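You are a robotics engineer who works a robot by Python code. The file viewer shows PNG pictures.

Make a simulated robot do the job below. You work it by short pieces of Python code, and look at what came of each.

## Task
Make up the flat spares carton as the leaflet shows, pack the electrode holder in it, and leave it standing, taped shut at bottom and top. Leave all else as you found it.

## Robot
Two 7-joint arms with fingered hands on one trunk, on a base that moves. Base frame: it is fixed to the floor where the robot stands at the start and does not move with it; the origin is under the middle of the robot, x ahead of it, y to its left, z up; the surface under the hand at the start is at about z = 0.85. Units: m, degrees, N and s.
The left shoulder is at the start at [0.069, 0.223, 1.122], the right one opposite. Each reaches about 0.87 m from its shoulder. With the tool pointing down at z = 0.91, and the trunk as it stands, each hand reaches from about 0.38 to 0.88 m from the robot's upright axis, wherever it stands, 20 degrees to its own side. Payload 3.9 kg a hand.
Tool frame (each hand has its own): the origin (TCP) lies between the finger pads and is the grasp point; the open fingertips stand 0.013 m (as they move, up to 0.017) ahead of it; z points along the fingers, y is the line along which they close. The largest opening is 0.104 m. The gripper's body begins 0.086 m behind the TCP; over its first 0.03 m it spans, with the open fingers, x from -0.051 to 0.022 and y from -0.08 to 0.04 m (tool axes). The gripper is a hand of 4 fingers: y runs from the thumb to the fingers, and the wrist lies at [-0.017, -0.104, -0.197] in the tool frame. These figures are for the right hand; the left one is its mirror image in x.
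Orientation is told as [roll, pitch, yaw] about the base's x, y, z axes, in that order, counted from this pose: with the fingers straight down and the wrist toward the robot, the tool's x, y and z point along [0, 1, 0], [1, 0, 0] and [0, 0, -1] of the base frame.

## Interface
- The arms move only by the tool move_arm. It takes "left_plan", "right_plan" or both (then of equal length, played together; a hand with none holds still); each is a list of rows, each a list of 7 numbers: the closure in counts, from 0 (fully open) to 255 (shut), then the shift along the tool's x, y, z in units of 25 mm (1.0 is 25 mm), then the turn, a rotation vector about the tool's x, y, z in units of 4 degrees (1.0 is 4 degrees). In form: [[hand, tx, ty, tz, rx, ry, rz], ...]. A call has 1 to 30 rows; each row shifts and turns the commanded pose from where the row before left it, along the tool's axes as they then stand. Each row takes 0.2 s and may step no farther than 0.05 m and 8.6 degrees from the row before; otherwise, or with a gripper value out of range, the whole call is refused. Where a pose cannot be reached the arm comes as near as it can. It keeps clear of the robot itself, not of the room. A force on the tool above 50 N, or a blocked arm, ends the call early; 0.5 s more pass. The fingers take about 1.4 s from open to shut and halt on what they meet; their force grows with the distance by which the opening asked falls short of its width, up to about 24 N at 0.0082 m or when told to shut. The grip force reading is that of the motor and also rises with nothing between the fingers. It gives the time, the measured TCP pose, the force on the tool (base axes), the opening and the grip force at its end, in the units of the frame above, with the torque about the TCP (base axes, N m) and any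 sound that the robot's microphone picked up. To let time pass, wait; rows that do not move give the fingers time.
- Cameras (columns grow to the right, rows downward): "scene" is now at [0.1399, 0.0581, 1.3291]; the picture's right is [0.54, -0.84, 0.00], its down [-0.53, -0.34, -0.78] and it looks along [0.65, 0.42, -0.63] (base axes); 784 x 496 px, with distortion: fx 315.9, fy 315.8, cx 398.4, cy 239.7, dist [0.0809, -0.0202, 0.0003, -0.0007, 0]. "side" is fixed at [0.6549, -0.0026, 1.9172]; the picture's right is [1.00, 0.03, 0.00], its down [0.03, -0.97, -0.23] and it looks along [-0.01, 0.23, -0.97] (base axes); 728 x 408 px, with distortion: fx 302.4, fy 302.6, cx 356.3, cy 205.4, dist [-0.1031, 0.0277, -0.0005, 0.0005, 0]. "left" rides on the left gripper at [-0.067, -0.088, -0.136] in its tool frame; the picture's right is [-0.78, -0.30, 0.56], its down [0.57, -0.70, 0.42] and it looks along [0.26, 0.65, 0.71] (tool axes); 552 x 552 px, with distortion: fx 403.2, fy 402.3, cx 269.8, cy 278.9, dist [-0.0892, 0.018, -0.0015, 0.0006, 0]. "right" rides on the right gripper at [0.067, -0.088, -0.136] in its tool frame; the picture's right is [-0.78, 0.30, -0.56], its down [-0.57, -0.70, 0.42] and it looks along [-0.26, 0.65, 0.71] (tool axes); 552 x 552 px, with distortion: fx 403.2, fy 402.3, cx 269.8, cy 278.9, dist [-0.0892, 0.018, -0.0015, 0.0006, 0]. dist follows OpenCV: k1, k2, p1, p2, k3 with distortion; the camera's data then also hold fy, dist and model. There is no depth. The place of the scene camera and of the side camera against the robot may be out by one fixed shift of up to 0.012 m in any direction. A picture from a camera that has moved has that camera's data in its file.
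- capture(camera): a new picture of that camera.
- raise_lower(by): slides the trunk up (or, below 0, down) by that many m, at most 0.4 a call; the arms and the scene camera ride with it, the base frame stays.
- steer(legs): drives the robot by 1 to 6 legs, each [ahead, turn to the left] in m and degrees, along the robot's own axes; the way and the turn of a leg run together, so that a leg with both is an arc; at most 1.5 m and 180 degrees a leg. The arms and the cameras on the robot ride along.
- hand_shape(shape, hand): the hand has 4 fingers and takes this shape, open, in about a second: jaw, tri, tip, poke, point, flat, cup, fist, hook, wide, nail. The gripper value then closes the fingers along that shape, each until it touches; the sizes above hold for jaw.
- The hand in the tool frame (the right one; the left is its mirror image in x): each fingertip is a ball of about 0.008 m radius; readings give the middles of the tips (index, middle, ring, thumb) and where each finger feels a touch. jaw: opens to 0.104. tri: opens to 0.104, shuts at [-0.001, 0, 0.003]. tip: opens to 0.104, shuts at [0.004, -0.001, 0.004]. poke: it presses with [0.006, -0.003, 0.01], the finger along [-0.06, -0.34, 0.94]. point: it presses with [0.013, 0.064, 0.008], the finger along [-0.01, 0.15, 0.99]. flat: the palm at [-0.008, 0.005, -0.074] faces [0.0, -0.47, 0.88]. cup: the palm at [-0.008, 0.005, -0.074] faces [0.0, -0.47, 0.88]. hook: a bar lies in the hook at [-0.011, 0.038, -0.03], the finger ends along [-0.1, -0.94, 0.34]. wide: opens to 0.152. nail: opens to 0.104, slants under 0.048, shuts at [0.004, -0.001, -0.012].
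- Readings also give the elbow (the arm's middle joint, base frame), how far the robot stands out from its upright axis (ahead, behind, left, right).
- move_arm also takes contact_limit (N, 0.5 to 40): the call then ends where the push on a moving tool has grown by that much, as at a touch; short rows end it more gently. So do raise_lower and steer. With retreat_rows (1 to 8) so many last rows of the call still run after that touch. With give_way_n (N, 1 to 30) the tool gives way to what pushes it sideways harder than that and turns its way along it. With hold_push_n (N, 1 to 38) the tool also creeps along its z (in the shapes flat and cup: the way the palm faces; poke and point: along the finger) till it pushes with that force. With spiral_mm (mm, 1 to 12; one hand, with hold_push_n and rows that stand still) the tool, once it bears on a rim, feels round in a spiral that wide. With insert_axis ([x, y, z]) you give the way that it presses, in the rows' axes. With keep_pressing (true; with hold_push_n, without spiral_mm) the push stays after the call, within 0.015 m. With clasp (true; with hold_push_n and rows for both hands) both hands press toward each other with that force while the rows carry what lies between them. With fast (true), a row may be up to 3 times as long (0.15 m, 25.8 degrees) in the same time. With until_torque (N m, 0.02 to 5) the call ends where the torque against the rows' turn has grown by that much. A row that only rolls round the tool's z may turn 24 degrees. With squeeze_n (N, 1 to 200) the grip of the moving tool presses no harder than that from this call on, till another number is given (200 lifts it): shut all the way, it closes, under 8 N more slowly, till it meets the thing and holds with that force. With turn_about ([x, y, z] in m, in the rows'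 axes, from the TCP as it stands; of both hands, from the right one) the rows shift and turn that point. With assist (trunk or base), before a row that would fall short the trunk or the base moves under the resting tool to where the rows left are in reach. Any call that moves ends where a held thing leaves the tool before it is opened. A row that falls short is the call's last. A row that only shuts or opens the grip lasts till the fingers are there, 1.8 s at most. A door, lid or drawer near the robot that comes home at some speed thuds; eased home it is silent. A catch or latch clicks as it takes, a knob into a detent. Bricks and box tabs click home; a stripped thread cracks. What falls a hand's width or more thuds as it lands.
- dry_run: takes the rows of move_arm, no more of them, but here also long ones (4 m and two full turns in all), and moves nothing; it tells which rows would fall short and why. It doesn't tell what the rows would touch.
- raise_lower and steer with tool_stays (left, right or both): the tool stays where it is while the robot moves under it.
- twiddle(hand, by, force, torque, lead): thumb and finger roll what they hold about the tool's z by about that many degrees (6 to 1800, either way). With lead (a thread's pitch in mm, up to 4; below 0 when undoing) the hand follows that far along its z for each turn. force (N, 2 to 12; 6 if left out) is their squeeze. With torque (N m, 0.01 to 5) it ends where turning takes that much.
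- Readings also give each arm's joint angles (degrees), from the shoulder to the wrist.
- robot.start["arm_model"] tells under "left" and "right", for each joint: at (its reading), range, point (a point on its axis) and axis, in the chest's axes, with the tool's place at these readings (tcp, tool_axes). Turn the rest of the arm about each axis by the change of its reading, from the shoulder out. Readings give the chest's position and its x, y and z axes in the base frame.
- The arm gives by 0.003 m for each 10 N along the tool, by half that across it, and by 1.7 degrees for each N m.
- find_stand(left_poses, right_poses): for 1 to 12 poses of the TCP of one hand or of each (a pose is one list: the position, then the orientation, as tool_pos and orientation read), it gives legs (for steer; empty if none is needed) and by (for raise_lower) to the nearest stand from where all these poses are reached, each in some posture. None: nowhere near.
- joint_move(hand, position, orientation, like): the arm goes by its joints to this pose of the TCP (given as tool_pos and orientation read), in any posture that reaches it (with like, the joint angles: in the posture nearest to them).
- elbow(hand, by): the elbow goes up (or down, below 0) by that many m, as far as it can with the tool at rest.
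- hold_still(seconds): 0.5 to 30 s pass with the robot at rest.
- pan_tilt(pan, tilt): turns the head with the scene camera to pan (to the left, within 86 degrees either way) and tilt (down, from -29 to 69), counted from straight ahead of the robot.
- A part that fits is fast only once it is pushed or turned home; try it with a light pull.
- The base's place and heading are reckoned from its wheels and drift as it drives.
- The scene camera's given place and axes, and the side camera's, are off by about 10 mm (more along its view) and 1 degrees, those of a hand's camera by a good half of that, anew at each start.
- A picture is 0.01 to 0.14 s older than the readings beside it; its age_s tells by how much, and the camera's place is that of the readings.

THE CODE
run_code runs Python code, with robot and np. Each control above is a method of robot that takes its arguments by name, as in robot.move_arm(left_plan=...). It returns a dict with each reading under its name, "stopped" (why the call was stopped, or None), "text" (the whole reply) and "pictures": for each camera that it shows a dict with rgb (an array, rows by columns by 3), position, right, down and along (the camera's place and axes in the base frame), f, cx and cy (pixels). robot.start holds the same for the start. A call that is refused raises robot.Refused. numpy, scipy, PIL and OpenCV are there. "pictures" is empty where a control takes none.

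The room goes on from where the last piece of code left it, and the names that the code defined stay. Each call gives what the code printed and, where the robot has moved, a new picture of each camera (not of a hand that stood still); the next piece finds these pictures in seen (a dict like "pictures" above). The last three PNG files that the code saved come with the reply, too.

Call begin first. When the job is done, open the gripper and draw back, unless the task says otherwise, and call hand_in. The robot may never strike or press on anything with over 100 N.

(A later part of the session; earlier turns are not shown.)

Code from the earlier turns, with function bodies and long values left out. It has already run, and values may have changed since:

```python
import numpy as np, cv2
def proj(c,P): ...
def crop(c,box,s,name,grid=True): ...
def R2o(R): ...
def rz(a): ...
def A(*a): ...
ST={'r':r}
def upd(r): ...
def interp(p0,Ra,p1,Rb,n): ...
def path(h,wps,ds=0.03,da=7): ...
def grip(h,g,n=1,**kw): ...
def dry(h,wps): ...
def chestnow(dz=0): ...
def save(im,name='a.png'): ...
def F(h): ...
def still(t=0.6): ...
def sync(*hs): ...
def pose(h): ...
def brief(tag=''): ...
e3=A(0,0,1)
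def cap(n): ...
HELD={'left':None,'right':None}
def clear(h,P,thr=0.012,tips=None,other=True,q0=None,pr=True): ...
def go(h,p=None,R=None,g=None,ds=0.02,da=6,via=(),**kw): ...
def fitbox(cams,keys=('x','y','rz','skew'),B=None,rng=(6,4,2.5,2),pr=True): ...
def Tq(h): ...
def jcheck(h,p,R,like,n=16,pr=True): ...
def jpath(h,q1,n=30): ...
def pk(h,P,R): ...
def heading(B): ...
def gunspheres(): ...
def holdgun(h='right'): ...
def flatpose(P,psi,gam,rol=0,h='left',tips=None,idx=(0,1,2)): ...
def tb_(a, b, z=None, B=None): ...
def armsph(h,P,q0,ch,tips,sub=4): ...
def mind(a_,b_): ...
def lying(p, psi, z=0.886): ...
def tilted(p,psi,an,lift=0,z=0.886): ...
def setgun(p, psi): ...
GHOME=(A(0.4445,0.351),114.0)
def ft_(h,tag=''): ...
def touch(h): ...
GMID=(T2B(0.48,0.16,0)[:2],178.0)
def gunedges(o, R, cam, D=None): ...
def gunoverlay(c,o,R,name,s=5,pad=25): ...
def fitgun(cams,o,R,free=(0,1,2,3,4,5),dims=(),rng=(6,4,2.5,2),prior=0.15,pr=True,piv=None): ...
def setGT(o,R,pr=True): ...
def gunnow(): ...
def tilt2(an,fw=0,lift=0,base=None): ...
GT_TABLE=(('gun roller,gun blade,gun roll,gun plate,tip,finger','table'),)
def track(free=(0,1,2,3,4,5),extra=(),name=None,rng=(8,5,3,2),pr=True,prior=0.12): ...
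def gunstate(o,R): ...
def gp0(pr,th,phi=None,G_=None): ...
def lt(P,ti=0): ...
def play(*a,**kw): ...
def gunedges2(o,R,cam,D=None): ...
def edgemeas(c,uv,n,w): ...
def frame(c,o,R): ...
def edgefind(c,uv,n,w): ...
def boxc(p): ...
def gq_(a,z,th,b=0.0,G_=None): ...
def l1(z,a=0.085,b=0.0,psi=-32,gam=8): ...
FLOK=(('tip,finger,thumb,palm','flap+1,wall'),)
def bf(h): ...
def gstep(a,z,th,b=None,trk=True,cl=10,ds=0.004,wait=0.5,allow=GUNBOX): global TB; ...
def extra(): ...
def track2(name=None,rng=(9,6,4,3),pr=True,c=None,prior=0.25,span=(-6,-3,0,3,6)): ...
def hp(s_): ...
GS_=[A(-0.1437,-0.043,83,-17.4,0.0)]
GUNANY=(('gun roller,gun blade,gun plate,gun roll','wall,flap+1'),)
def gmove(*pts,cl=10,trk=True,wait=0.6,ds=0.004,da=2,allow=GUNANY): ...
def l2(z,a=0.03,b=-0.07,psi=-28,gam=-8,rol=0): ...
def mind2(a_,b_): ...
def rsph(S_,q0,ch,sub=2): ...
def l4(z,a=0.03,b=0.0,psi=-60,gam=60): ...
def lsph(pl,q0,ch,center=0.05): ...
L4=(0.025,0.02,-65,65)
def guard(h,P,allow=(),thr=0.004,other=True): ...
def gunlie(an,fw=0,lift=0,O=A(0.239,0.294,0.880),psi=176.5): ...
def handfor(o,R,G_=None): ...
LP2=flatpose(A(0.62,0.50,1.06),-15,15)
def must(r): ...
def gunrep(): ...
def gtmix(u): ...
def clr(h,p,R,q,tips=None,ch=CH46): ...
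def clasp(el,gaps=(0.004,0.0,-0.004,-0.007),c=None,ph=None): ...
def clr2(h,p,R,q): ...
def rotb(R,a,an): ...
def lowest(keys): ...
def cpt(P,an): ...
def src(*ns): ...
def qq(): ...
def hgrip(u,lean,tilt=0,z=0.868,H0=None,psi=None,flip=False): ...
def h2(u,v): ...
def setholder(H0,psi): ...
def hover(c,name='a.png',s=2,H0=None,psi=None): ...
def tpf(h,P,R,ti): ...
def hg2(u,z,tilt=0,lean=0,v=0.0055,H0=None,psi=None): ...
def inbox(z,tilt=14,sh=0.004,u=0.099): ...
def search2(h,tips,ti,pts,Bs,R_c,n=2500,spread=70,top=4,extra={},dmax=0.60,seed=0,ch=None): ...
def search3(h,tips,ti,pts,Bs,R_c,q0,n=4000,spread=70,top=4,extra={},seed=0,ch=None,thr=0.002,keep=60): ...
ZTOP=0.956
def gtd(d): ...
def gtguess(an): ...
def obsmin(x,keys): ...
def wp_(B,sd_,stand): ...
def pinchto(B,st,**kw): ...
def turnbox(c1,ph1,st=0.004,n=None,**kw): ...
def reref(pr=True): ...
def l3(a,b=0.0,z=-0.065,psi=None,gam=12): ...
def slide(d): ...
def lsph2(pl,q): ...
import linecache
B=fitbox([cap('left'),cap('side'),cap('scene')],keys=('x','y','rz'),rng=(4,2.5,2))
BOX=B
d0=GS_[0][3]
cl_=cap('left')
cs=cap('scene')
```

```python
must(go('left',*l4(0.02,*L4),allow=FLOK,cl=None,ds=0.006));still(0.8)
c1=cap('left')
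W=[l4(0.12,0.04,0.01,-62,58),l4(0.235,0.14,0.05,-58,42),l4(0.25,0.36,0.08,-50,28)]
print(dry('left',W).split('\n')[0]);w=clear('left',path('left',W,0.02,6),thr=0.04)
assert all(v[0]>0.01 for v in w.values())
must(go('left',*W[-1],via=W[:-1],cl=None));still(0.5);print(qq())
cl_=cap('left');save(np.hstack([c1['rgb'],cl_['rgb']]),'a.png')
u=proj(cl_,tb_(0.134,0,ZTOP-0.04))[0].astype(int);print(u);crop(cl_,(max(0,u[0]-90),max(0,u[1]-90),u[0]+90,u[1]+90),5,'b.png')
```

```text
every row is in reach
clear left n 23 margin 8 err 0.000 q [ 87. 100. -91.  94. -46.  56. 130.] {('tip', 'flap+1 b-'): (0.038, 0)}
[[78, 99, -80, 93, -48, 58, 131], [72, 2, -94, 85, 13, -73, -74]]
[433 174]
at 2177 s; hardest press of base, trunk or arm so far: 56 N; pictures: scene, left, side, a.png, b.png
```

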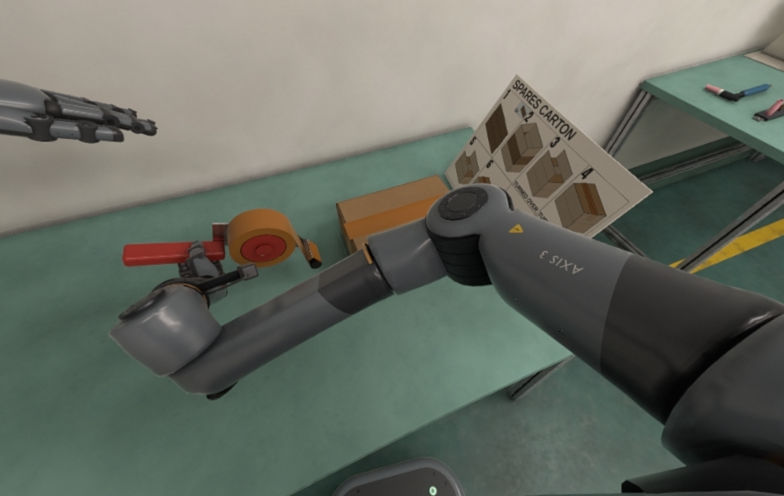

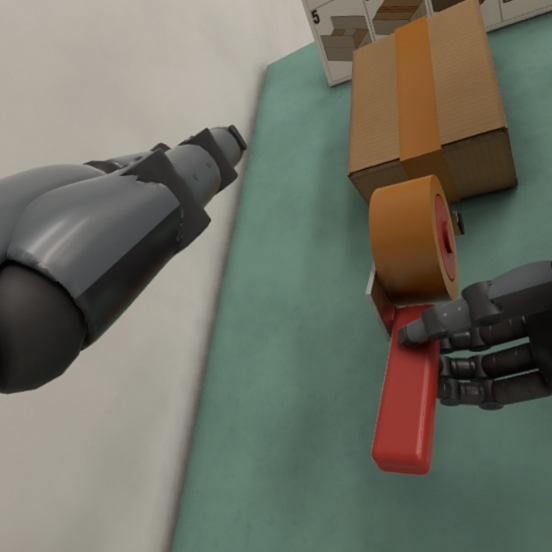

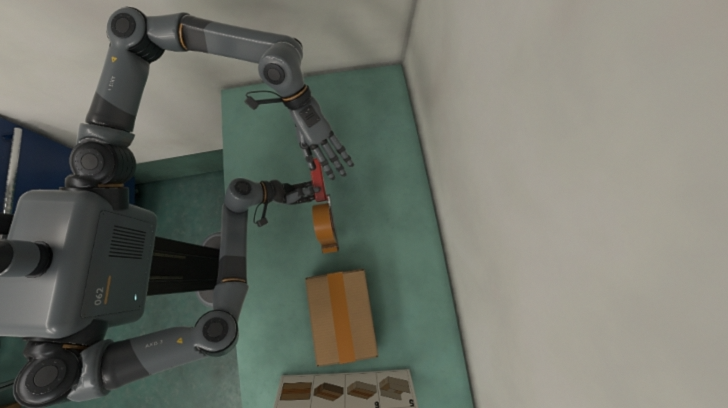

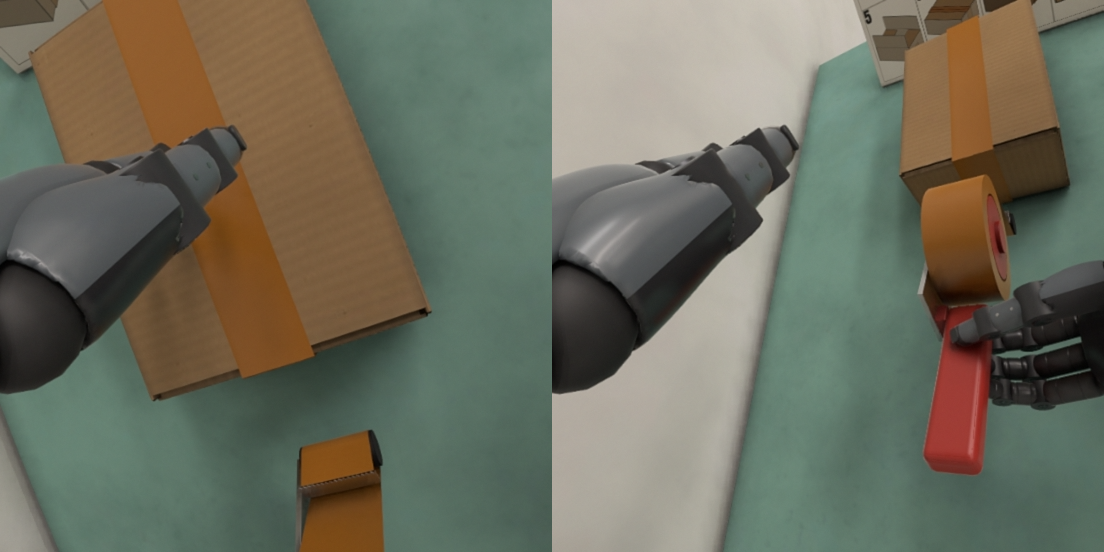

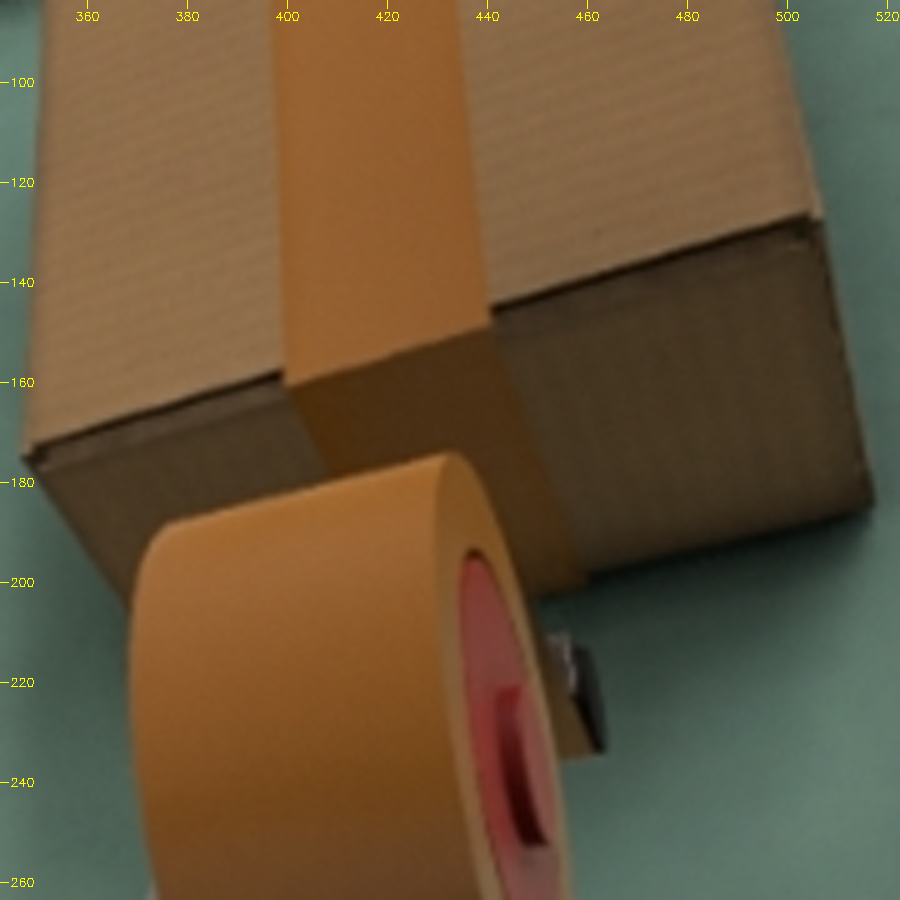

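```python
W=[l4(0.20,0.54,0.10,-55,25),flatpose(A(0.62,0.50,1.10),-35,15)]
print(dry('left',W).split('\n')[0]);w=clear('left',path('left',W,0.02,6),thr=0.04)
assert all(v[0]>0.015 for v in w.values())
must(go('left',*W[-1],via=W[:-1],cl=None));still(0.5)
r=must(upd(robot.raise_lower(by=float(1.387-chestnow()[0][2]),tool_stays='both')));still(0.5);sync();print(chestnow()[0],qq())
track2();reref()
W=[gp0(tb_(0.29,-0.03,0.99),50,G_=gtd(16)),handfor(*gunlie(90,0.24,0.05),gtd(12))]
print(np.round(W[0][0],3),np.round(W[1][0],3),np.round(gunlie(90,0.24,0.05)[0],3))
print(dry('right',W));w=clear('right',path('right',W,0.02,6),thr=0.04)
```

```text
every row is in reach
clear left n 15 margin 45 err 0.000 q [ 41. 101. -78.  73.  -2.  49.  82.] {}
[ 0.0009 -0.0005  1.385 ] [[45, 92, -92, 68, 10, 46, 68], [67, -3, -102, 72, 8, -65, -67]]
  track 0.76 GT [ 0.1758  0.1033 -0.0111] [ 0.5  5.2 18.3] th,lean,yaw [23.3 -0.   0.8] roller [ 0.2178 -0.0008 -0.0394]
reref [ 0.2174 -0.0394 23.2553 18.266  -0.0011]
[0.505 0.24  1.17 ] [0.432 0.239 1.112] [0.44  0.282 0.913]
every row is in reach
right fingertips at the last pose, as now bent (base frame): [[0.437, 0.266, 1.096], [0.435, 0.266, 1.117], [0.429, 0.264, 1.137], [0.433, 0.233, 1.113]]
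clear right n 15 margin 23 err 0.000 q [ 34.   3. -88.  86. -58. -60.  -5.] {}
at 2184 s; hardest press of base, trunk or arm so far: 56 N; pictures: scene, left, side
```

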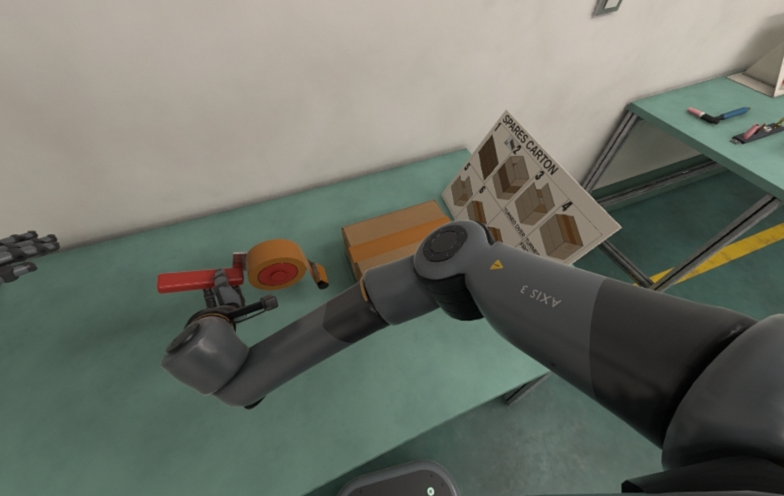

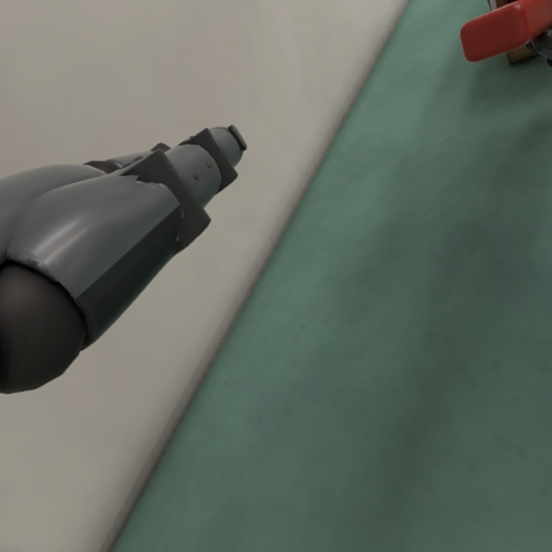

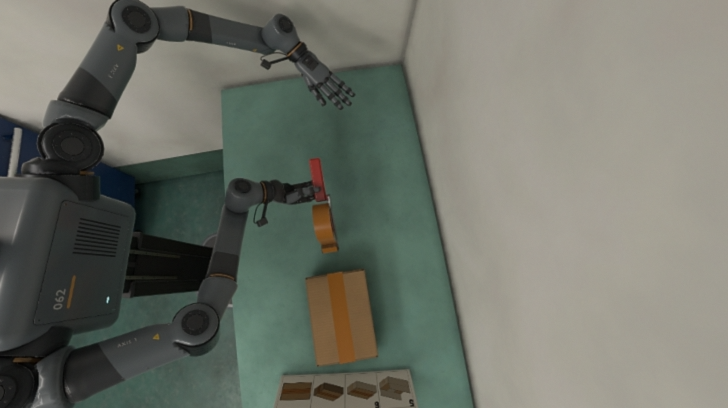

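```python
must(go('right',*W[0],cl=None,ds=0.012,da=3));still(0.5);print(qq())
mid=interp(*W[0],*W[1],2)[0]
must(go('right',*mid,cl=None,ds=0.012,da=3));still(0.5);q=qq()[1];print(q)
if q[1]<6 and q[0]<50:
    r=upd(robot.elbow(hand='right',by=0.03));still(0.5);sync();print(qq())
must(go('right',*W[1],cl=None,ds=0.012,da=3));still(0.8);print(qq());ft_('right');o,R=gunrep()
```

```text
[[45, 92, -92, 68, 10, 46, 68], [65, 12, -88, 100, -2, -64, -55]]
[51, 9, -90, 96, -28, -62, -30]
[[45, 92, -92, 68, 11, 46, 68], [41, 4, -93, 87, -52, -64, -1]]
 r Ftool [4.  0.9 0. ] Ttool [0.01 0.01 0.05] gap 0.0207 gf 24.1  []
   tilt 88.2 side -1.7 psi 95.3 [0.4377 0.2864 0.9162] [-0.3  5.2 14.1]
at 2193 s; hardest press of base, trunk or arm so far: 56 N; pictures: scene, right, side
```

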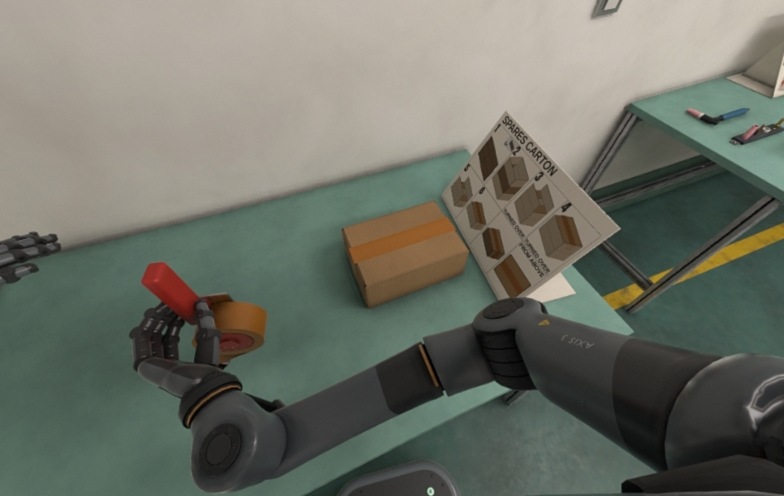

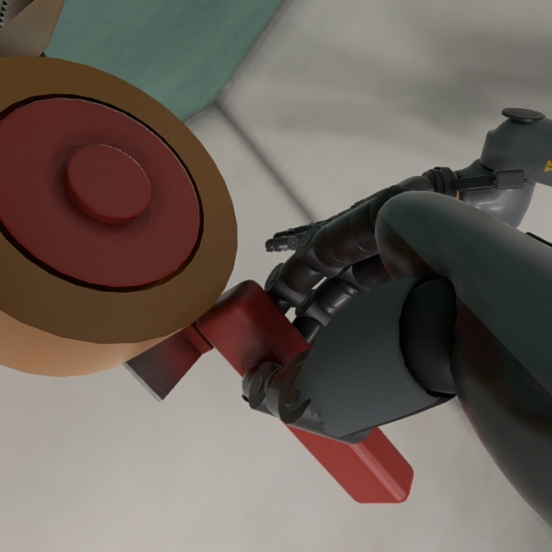

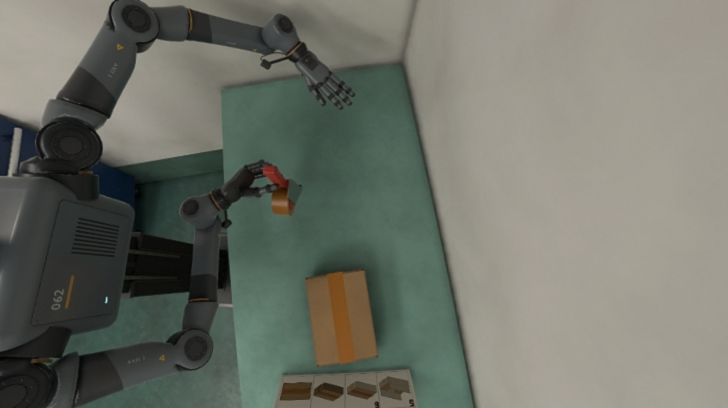

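```python
LV=flatpose(A(0.66,0.17,1.04),-62,2)
print(dry('left',[LV]).split('\n')[0]);w=clear('left',path('left',[LV],0.02,6),thr=0.04)
if all(v[0]>0.015 for v in w.values()):
    must(go('left',*LV,cl=None));still(0.5);print(qq());cl_=cap('left')
    u=proj(cl_,tb_(0.134,0,ZTOP-0.04))[0].astype(int);print(u);crop(cl_,(max(0,u[0]-120),max(0,u[1]-100),min(552,u[0]+120),u[1]+100),5,'a.png')
```

```text
every row is in reach
clear left n 17 margin 56 err 0.000 q [ 42.  61. -78.  66.  -2.  42.  60.] {}
[[48, 62, -88, 67, 9, 41, 55], [41, 4, -93, 86, -53, -64, -1]]
[431 183]
at 2198 s; hardest press of base, trunk or arm so far: 56 N; pictures: scene, left, side, a.png
```

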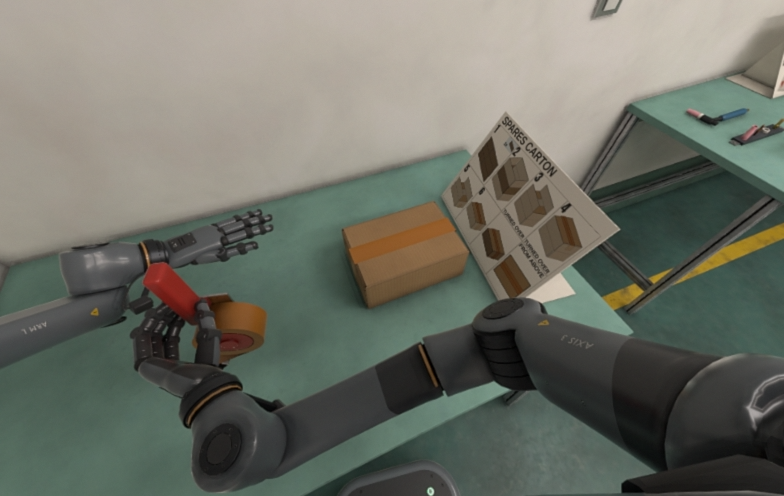

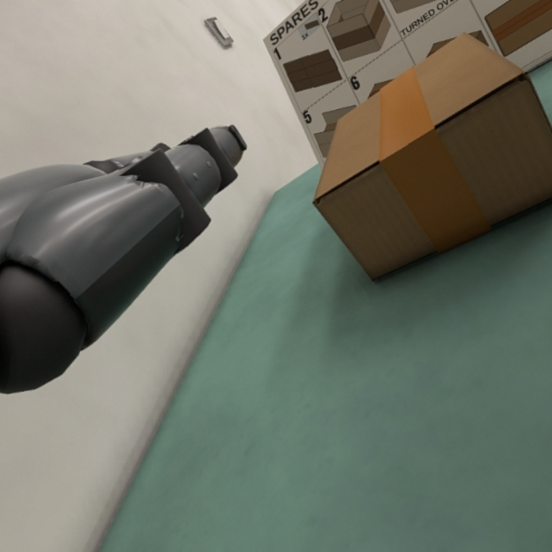

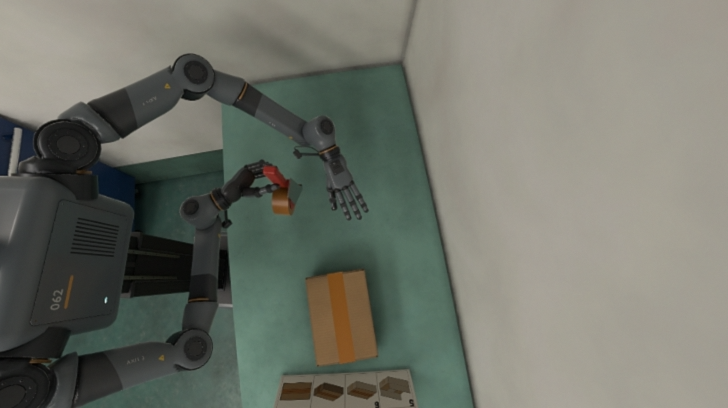

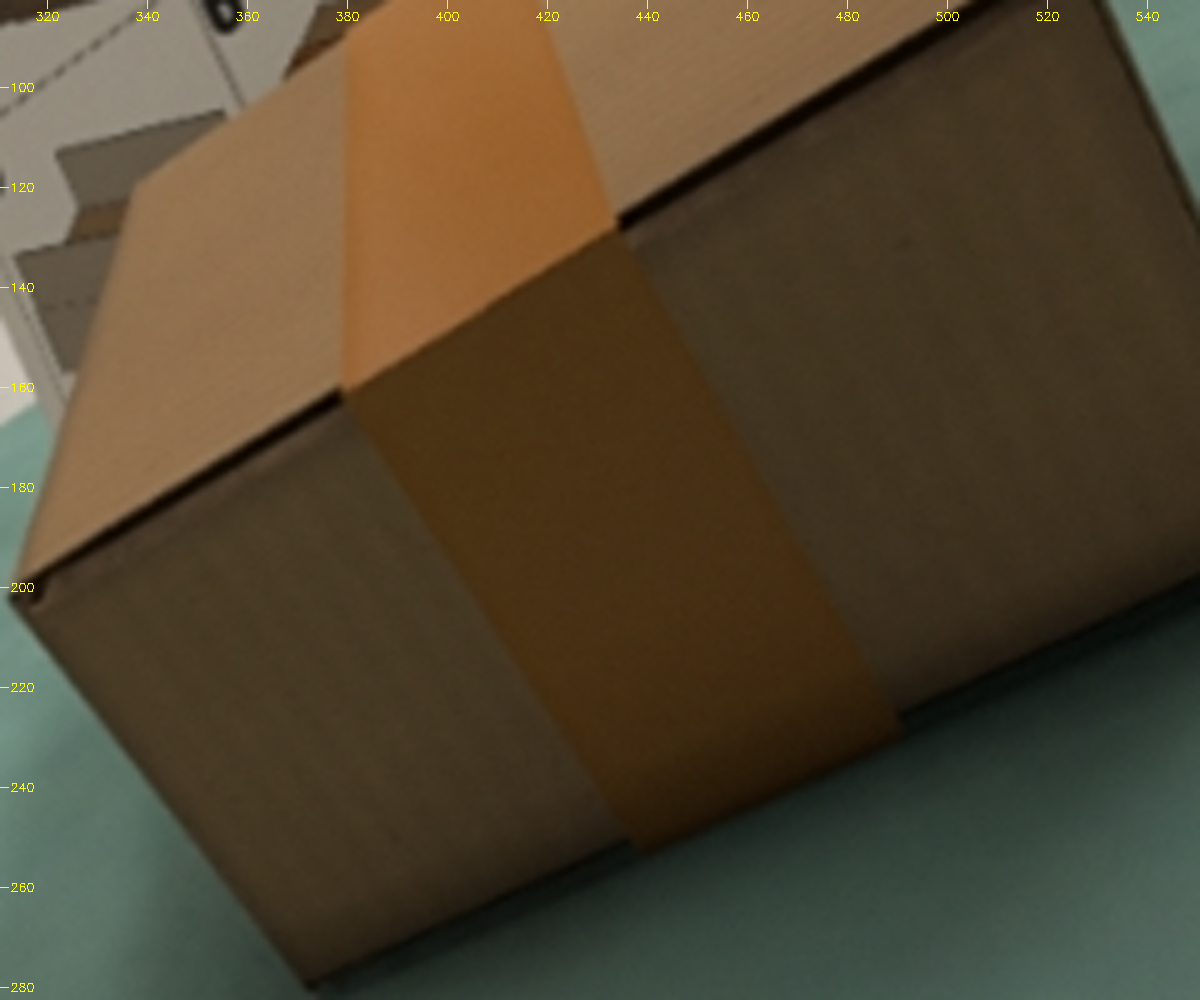

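```python
print(dry('left',[LP2]).split('\n')[0]);w=clear('left',path('left',[LP2],0.02,6),thr=0.03)
assert all(v[0]>0.015 for v in w.values())
must(go('left',*LP2,cl=None))
O1=A(0.354,0.283,0.88)
for an,fw,lf in ((79,0.06,0.022),(70,0.02,0.010)):
    T=handfor(*gunlie(an,fw,lf,O1,176.6));print(np.round(T[0],3));clear('right',path('right',[T],0.02,6),thr=0.02)
    must(go('right',*T,allow=GT_TABLE,cl=7,ds=0.01,da=3));still(0.5);print(an,np.round(F('right'),1),qq()[1]);o,R=gunrep()
    print('   nose',np.round(o+R@A(0.011,0,-0.028),4))
```

```text
every row is in reach
clear left n 15 margin 52 err 0.000 q [ 15.  95. -60.  92.  30.  13.  56.] {}
[0.407 0.239 1.085]
clear right n 2 margin 26 err 0.000 q [ 35.   3. -92.  90. -45. -65.  -7.] {}
79 [ 0.2 -0.1 -4.4] [37, 3, -93, 90, -44, -66, -6]
   tilt 79.9 side -0.4 psi 174.9 [0.3798 0.2849 0.8881] [-0.8  4.4 14.6]
   nose [0.4054 0.2838 0.8723]
[0.4   0.238 1.07 ]
clear right n 2 margin 26 err 0.000 q [ 33.   3. -89.  93. -36. -65. -10.] {('gun roller', 'table'): (0.015, 1)}
70 [ 0.   0.2 -4.4] [34, 2, -90, 93, -35, -66, -9]
   tilt 72.5 side 0.2 psi 178.6 [0.3456 0.2806 0.8773] [-2.   1.6 14.2]
   nose [0.369  0.2797 0.8584]
at 2206 s; hardest press of base, trunk or arm so far: 56 N; pictures: scene, right, left, side
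```

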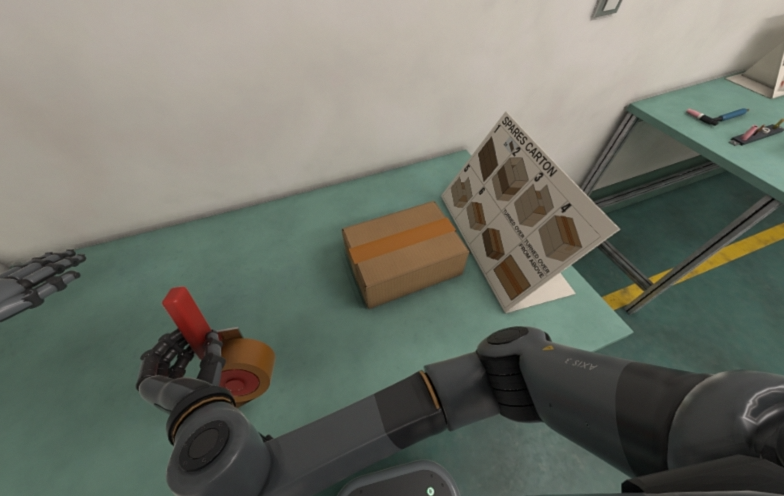

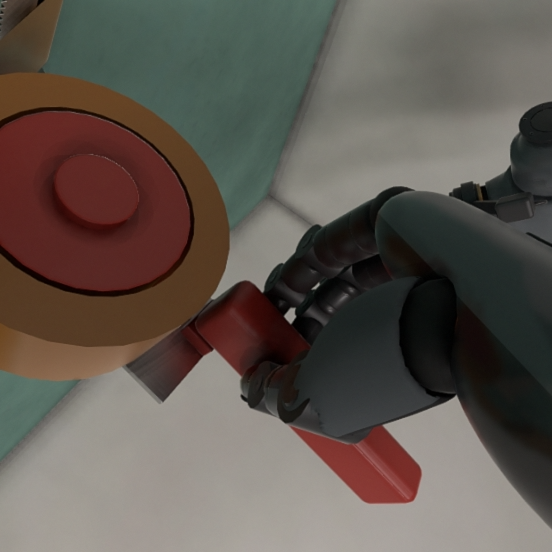

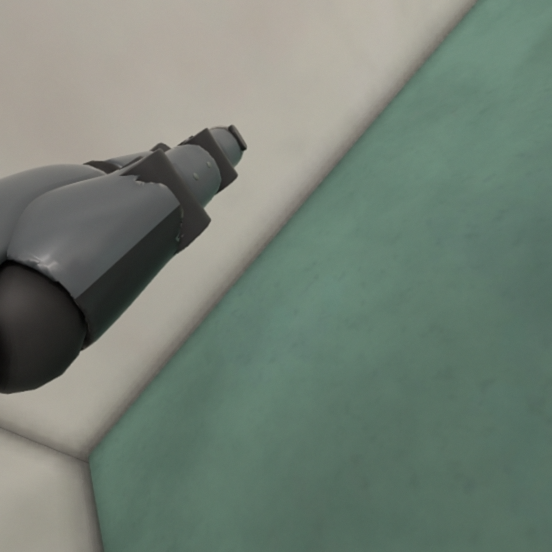

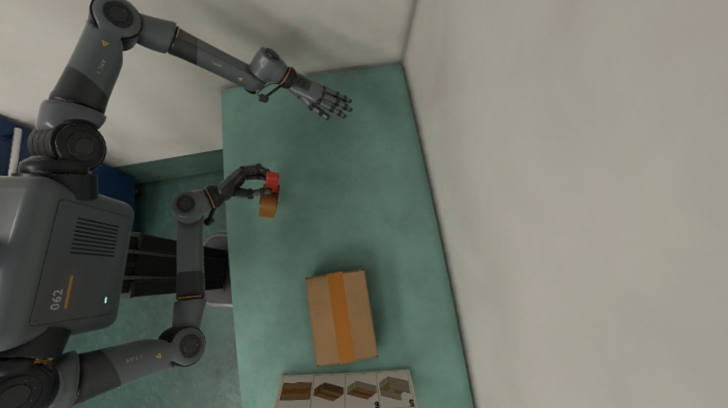

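```python
for an,fw,lf,u in ((68,0.024,0.002,0),(59,0.024,0.001,0.0),(50,0.022,0.001,0.1),(42,0.022,0.001,0.1)):
    T=handfor(*gunlie(an,fw,lf,O1,176.6),gtmix(u))
    must(go('right',*T,allow=GT_TABLE,cl=7,ds=0.008,da=2.5));still(0.5);print(an,np.round(F('right'),1),qq()[1]);o,R=gunrep()
    print('   nose',np.round(o+R@A(0.011,0,-0.028),4))
```

```text
68 [-0.3 -0.  -4.2] [34, 1, -88, 91, -31, -65, -10]
   tilt 68.9 side 0.3 psi 177.8 [0.346  0.2831 0.8724] [-2.3  0.7 13.9]
   nose [0.3682 0.2819 0.852 ]
59 [ 0.4  0.1 -4.3] [36, 2, -81, 92, -17, -62, -14]
   tilt 61.2 side 0.2 psi 177.5 [0.3531 0.2804 0.8722] [-2.2 -1.7 13.5]
   nose [0.3723 0.2793 0.8491]
50 [ 0.2 -0.3 -3.6] [38, 2, -75, 89, -1, -60, -19]
   tilt 53.4 side -1.7 psi 177.3 [0.3562 0.2818 0.8727] [-4.9 -5.7 12.9]
   nose [0.3722 0.2824 0.8473]
42 [ 0.2 -0.2 -3.3] [42, -1, -68, 82, 14, -60, -24]
   tilt 44.4 side -1.6 psi 176.9 [0.3598 0.2821 0.8752] [-6.3 -8.  12.8]
   nose [0.3716 0.2826 0.8475]
at 2214 s; hardest press of base, trunk or arm so far: 56 N; pictures: scene, right, side
```

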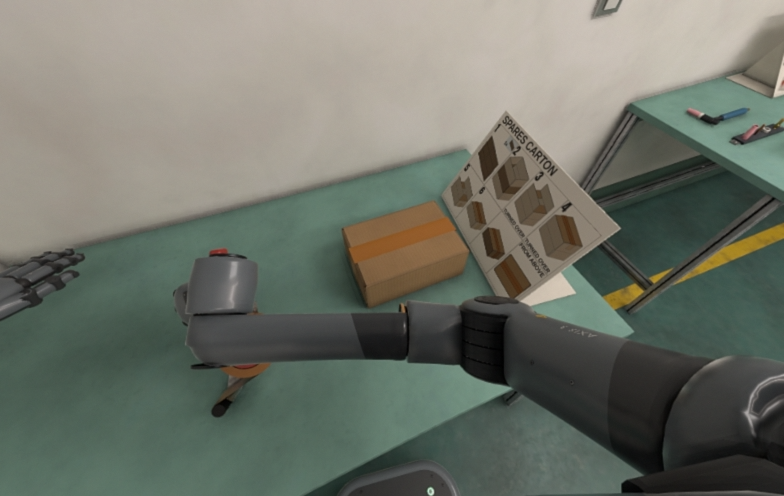

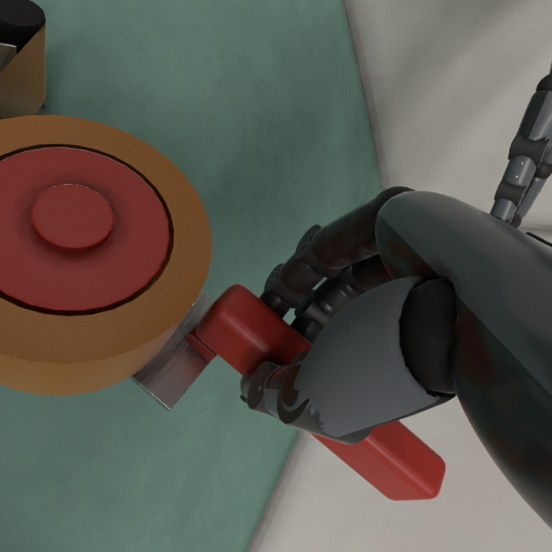

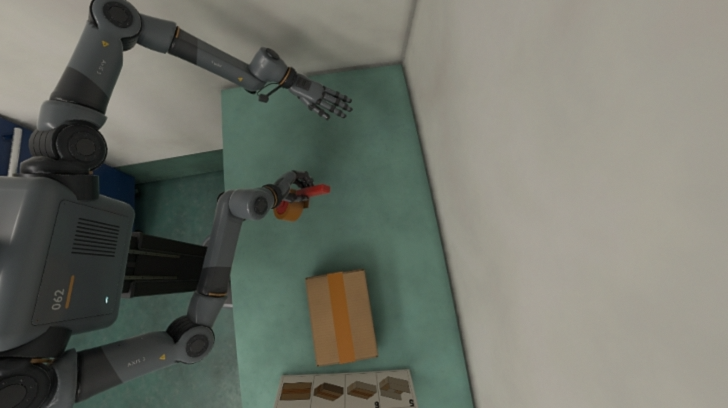

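```python
for an,fw,u in ((36,.018,0.1),(31,.002,0.1),(26,-.025,.15),(20,-.06,.2),(14,-.09,.25),(8,-.11,.3),(3.5,-.115,.3)):
    T=handfor(*gunlie(an,fw,0.0005,O1,176.6),gtmix(u))
    must(go('right',*T,allow=GT_TABLE,cl=7,ds=0.008,da=2.5));still(0.5);print(an,np.round(F('right'),1),qq()[1]);o,R=gunrep()
print(np.round(pose('right')[0],4),np.round(R2o(pose('right')[1]),1))
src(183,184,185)
```

```text
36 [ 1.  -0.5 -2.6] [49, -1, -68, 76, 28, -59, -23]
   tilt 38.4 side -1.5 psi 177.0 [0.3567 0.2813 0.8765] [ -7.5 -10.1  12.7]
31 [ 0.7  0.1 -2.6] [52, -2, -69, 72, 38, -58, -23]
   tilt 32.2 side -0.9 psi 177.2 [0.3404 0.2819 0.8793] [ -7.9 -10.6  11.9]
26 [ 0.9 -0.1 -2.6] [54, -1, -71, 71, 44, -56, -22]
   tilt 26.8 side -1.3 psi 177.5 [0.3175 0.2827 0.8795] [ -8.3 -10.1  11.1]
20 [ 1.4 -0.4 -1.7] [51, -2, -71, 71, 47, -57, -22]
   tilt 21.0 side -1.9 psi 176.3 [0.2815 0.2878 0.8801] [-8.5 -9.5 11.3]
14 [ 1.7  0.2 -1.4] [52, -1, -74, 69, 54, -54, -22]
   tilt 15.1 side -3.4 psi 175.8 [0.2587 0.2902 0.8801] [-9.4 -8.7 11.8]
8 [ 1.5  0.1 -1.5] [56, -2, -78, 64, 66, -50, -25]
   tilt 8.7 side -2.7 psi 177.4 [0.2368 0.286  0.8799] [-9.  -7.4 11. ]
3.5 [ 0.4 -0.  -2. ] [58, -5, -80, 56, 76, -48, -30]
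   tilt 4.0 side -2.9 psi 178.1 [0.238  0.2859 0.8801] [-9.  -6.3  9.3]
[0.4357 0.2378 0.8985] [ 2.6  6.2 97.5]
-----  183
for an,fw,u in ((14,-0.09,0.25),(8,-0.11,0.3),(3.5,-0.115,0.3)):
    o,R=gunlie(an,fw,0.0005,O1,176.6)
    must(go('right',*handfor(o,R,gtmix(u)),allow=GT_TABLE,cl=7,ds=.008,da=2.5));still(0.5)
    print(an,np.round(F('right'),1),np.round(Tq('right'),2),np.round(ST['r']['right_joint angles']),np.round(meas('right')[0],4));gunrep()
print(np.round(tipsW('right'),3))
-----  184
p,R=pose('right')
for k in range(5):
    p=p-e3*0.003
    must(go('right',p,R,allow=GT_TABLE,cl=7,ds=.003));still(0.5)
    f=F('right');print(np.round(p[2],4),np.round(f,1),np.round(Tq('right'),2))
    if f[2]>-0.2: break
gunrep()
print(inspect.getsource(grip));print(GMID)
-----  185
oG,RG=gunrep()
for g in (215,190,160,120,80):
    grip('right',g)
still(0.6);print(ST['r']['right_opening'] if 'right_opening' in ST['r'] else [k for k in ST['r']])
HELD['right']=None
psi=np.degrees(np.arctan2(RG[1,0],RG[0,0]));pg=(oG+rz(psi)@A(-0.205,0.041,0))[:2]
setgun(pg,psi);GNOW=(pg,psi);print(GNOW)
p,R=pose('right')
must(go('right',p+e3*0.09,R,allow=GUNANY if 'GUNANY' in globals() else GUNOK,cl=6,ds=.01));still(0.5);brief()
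at 2228 s; hardest press of base, trunk or arm so far: 56 N; pictures: scene, right, side
```

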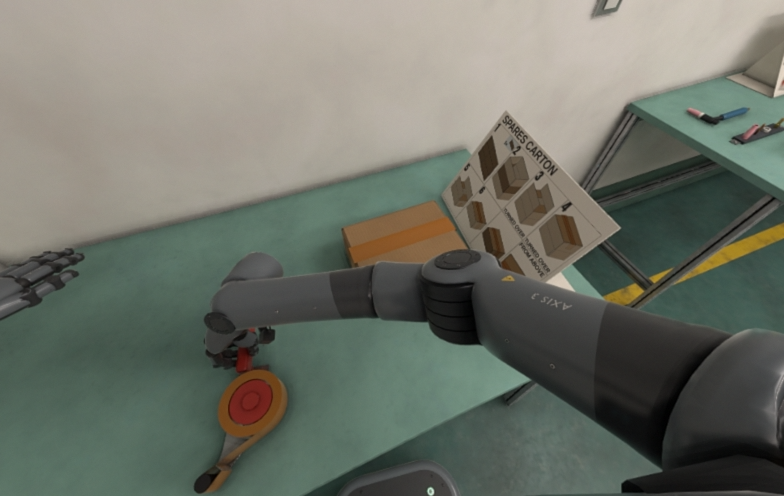

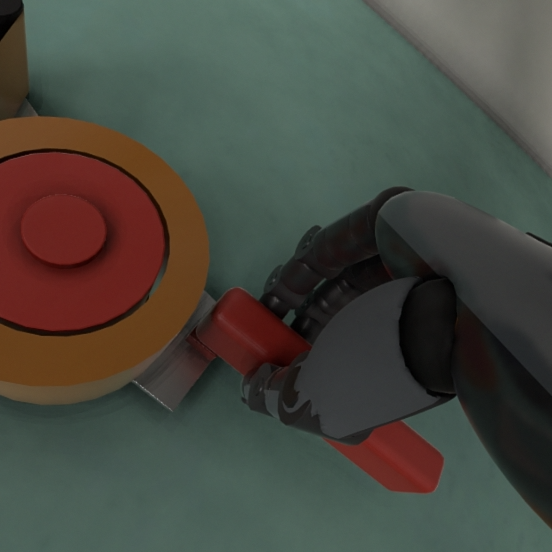

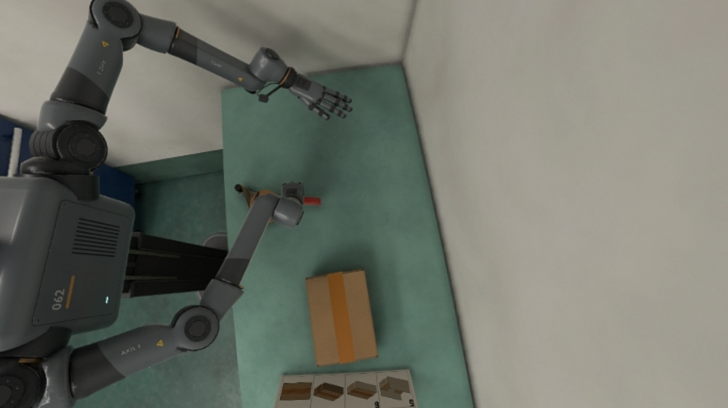

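```python
p,R=pose('right')
for k in range(5):
    p=p-e3*0.003
    must(go('right',p,R,allow=GT_TABLE,cl=7,ds=.003));still(0.5)
    f=F('right');print(np.round(p[2],4),np.round(f,1),np.round(Tq('right'),2))
    if f[2]>-0.2: break
oG,RG=gunrep()
assert f[2]>-0.8
for g in (215,190,160,120,80): grip('right',g)
still(0.6);print(extra())
HELD['right']=None
psi=np.degrees(np.arctan2(RG[1,0],RG[0,0]));pg=(oG+rz(psi)@A(-0.205,0.041,0))[:2]
setgun(pg,psi);GNOW=(pg,psi);print(GNOW,GMID,GHOME)
p,R=pose('right')
must(go('right',p+e3*0.09,R,allow=GUNANY,cl=6,ds=.01));still(0.5);brief()
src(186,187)
```

```text
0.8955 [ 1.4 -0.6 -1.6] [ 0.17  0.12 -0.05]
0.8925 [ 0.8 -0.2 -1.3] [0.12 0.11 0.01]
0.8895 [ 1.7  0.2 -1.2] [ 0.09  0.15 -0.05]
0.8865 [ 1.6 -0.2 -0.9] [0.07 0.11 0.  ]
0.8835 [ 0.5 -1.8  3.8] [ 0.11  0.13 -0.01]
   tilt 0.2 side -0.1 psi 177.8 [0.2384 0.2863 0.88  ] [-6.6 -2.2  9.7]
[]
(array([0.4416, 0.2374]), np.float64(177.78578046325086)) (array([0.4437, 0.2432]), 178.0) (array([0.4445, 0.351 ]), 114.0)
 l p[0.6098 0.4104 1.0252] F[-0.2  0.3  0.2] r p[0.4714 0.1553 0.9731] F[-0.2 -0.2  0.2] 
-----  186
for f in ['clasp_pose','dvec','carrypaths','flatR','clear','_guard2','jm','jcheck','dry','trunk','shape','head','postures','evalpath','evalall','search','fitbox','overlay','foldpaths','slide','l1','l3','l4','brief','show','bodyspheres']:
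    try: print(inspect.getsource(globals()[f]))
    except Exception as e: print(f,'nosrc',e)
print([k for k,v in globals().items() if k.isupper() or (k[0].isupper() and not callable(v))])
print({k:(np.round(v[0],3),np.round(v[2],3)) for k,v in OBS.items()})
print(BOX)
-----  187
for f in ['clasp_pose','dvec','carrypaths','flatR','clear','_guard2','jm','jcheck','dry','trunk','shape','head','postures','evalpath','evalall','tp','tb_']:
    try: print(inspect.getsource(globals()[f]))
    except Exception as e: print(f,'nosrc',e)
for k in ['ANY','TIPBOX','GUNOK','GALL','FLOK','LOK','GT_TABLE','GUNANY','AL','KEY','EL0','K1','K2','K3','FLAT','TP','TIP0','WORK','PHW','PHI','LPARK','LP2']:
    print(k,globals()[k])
at 2243 s; hardest press of base, trunk or arm so far: 56 N; pictures: scene, right, side
```

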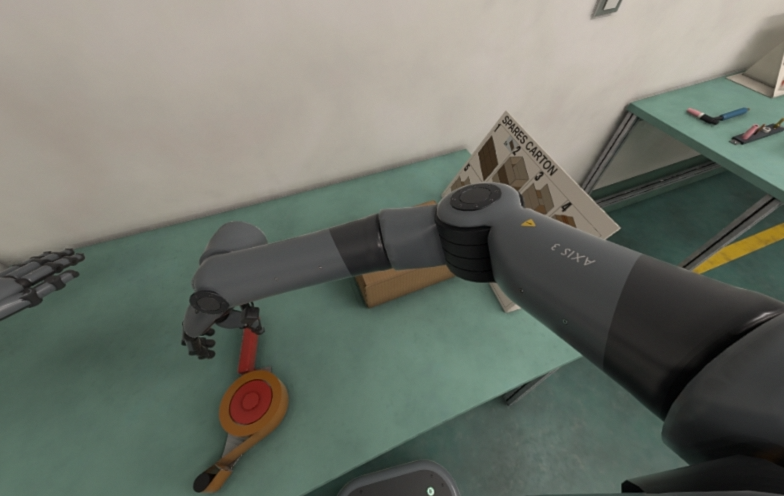

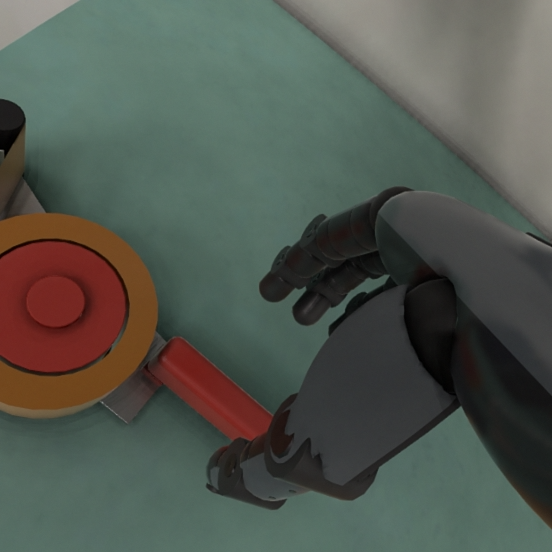

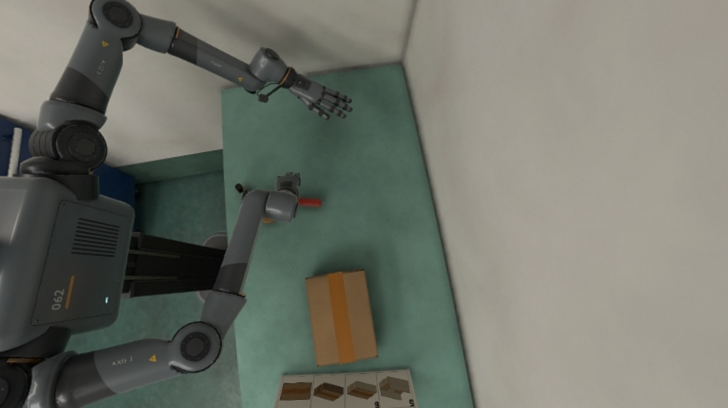

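```python
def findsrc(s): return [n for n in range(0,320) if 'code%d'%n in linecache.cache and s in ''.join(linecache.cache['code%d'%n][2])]
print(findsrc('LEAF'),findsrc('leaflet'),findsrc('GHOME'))
ns=findsrc('LEAF');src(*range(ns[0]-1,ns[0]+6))
```

```text
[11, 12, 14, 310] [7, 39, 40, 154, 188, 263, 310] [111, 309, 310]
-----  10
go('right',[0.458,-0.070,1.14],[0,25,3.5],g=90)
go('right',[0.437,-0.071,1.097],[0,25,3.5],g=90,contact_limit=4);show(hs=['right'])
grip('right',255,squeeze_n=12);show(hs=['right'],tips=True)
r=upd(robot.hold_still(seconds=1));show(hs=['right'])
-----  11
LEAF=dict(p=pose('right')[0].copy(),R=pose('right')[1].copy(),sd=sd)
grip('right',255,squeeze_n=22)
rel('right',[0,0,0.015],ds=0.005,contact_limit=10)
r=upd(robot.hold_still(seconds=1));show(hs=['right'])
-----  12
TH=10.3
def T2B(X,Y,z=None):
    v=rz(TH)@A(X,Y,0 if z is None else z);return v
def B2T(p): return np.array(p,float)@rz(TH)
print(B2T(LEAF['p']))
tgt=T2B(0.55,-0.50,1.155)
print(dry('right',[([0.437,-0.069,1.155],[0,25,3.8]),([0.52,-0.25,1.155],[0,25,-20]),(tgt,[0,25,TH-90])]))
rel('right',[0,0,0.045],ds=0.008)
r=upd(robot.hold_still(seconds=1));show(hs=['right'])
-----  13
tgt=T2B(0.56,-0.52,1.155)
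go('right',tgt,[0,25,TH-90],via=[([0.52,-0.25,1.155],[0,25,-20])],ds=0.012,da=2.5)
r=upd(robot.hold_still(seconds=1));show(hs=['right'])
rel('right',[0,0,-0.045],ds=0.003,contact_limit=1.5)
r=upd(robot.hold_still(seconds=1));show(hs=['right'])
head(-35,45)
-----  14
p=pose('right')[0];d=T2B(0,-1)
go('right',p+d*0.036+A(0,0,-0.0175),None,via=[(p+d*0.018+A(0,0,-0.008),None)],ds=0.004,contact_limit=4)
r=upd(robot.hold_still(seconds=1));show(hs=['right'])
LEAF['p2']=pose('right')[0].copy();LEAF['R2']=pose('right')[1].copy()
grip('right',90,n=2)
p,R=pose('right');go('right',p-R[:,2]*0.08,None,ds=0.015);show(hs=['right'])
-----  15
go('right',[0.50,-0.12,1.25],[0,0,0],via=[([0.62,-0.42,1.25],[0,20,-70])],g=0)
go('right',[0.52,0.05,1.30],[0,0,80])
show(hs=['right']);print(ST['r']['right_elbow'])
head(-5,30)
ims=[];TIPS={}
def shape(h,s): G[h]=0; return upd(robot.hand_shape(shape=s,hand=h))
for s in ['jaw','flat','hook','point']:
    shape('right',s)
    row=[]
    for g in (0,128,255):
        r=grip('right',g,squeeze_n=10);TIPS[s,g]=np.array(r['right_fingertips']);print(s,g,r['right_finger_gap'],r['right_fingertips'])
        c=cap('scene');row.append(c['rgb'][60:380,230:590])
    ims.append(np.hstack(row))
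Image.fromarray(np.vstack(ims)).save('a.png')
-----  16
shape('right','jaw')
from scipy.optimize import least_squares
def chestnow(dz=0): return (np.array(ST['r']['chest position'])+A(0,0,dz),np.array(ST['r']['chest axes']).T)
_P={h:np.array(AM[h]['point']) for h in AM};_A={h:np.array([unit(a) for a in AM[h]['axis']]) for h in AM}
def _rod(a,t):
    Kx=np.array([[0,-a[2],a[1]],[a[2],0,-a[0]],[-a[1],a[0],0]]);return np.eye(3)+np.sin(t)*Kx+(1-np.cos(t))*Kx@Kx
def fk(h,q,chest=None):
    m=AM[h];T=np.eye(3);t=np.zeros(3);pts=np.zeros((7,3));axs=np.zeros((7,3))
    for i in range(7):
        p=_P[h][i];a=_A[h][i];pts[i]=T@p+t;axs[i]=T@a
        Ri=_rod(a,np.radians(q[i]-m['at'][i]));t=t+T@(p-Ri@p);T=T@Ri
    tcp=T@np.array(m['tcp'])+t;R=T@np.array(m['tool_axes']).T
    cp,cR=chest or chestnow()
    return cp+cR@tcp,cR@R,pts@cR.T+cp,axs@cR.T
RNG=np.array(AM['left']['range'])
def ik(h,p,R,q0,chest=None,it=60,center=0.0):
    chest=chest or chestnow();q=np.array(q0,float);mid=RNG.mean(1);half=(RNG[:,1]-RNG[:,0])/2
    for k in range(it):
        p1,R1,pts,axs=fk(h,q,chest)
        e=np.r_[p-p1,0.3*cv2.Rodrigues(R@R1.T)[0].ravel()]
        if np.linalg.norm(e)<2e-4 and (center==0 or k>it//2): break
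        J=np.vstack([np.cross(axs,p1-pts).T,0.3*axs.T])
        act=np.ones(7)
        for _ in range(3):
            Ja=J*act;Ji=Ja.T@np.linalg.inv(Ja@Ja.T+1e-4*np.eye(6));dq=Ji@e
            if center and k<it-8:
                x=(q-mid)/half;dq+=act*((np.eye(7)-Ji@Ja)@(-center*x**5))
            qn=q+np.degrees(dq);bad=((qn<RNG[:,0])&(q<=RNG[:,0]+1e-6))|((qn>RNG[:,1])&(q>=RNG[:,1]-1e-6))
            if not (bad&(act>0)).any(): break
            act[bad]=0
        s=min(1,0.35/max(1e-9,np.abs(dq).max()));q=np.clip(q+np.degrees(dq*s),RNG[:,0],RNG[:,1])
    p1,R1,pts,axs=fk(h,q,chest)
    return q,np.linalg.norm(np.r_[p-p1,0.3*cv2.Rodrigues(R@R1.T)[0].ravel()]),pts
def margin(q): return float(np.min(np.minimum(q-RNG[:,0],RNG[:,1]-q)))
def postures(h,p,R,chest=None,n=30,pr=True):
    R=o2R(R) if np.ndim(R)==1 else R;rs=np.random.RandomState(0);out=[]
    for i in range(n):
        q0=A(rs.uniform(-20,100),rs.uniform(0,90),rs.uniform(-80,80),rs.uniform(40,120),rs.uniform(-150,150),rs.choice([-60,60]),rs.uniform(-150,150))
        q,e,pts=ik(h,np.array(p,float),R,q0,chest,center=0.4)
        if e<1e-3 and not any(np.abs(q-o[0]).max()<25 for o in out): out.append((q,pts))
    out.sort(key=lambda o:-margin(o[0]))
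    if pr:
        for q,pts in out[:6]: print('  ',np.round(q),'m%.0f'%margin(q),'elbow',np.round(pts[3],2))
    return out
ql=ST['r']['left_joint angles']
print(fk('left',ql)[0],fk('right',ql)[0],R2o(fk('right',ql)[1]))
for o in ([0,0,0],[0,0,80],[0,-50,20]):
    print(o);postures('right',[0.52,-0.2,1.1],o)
at 2243 s; hardest press of base, trunk or arm so far: 56 N; pictures: none, as the robot has not moved
```

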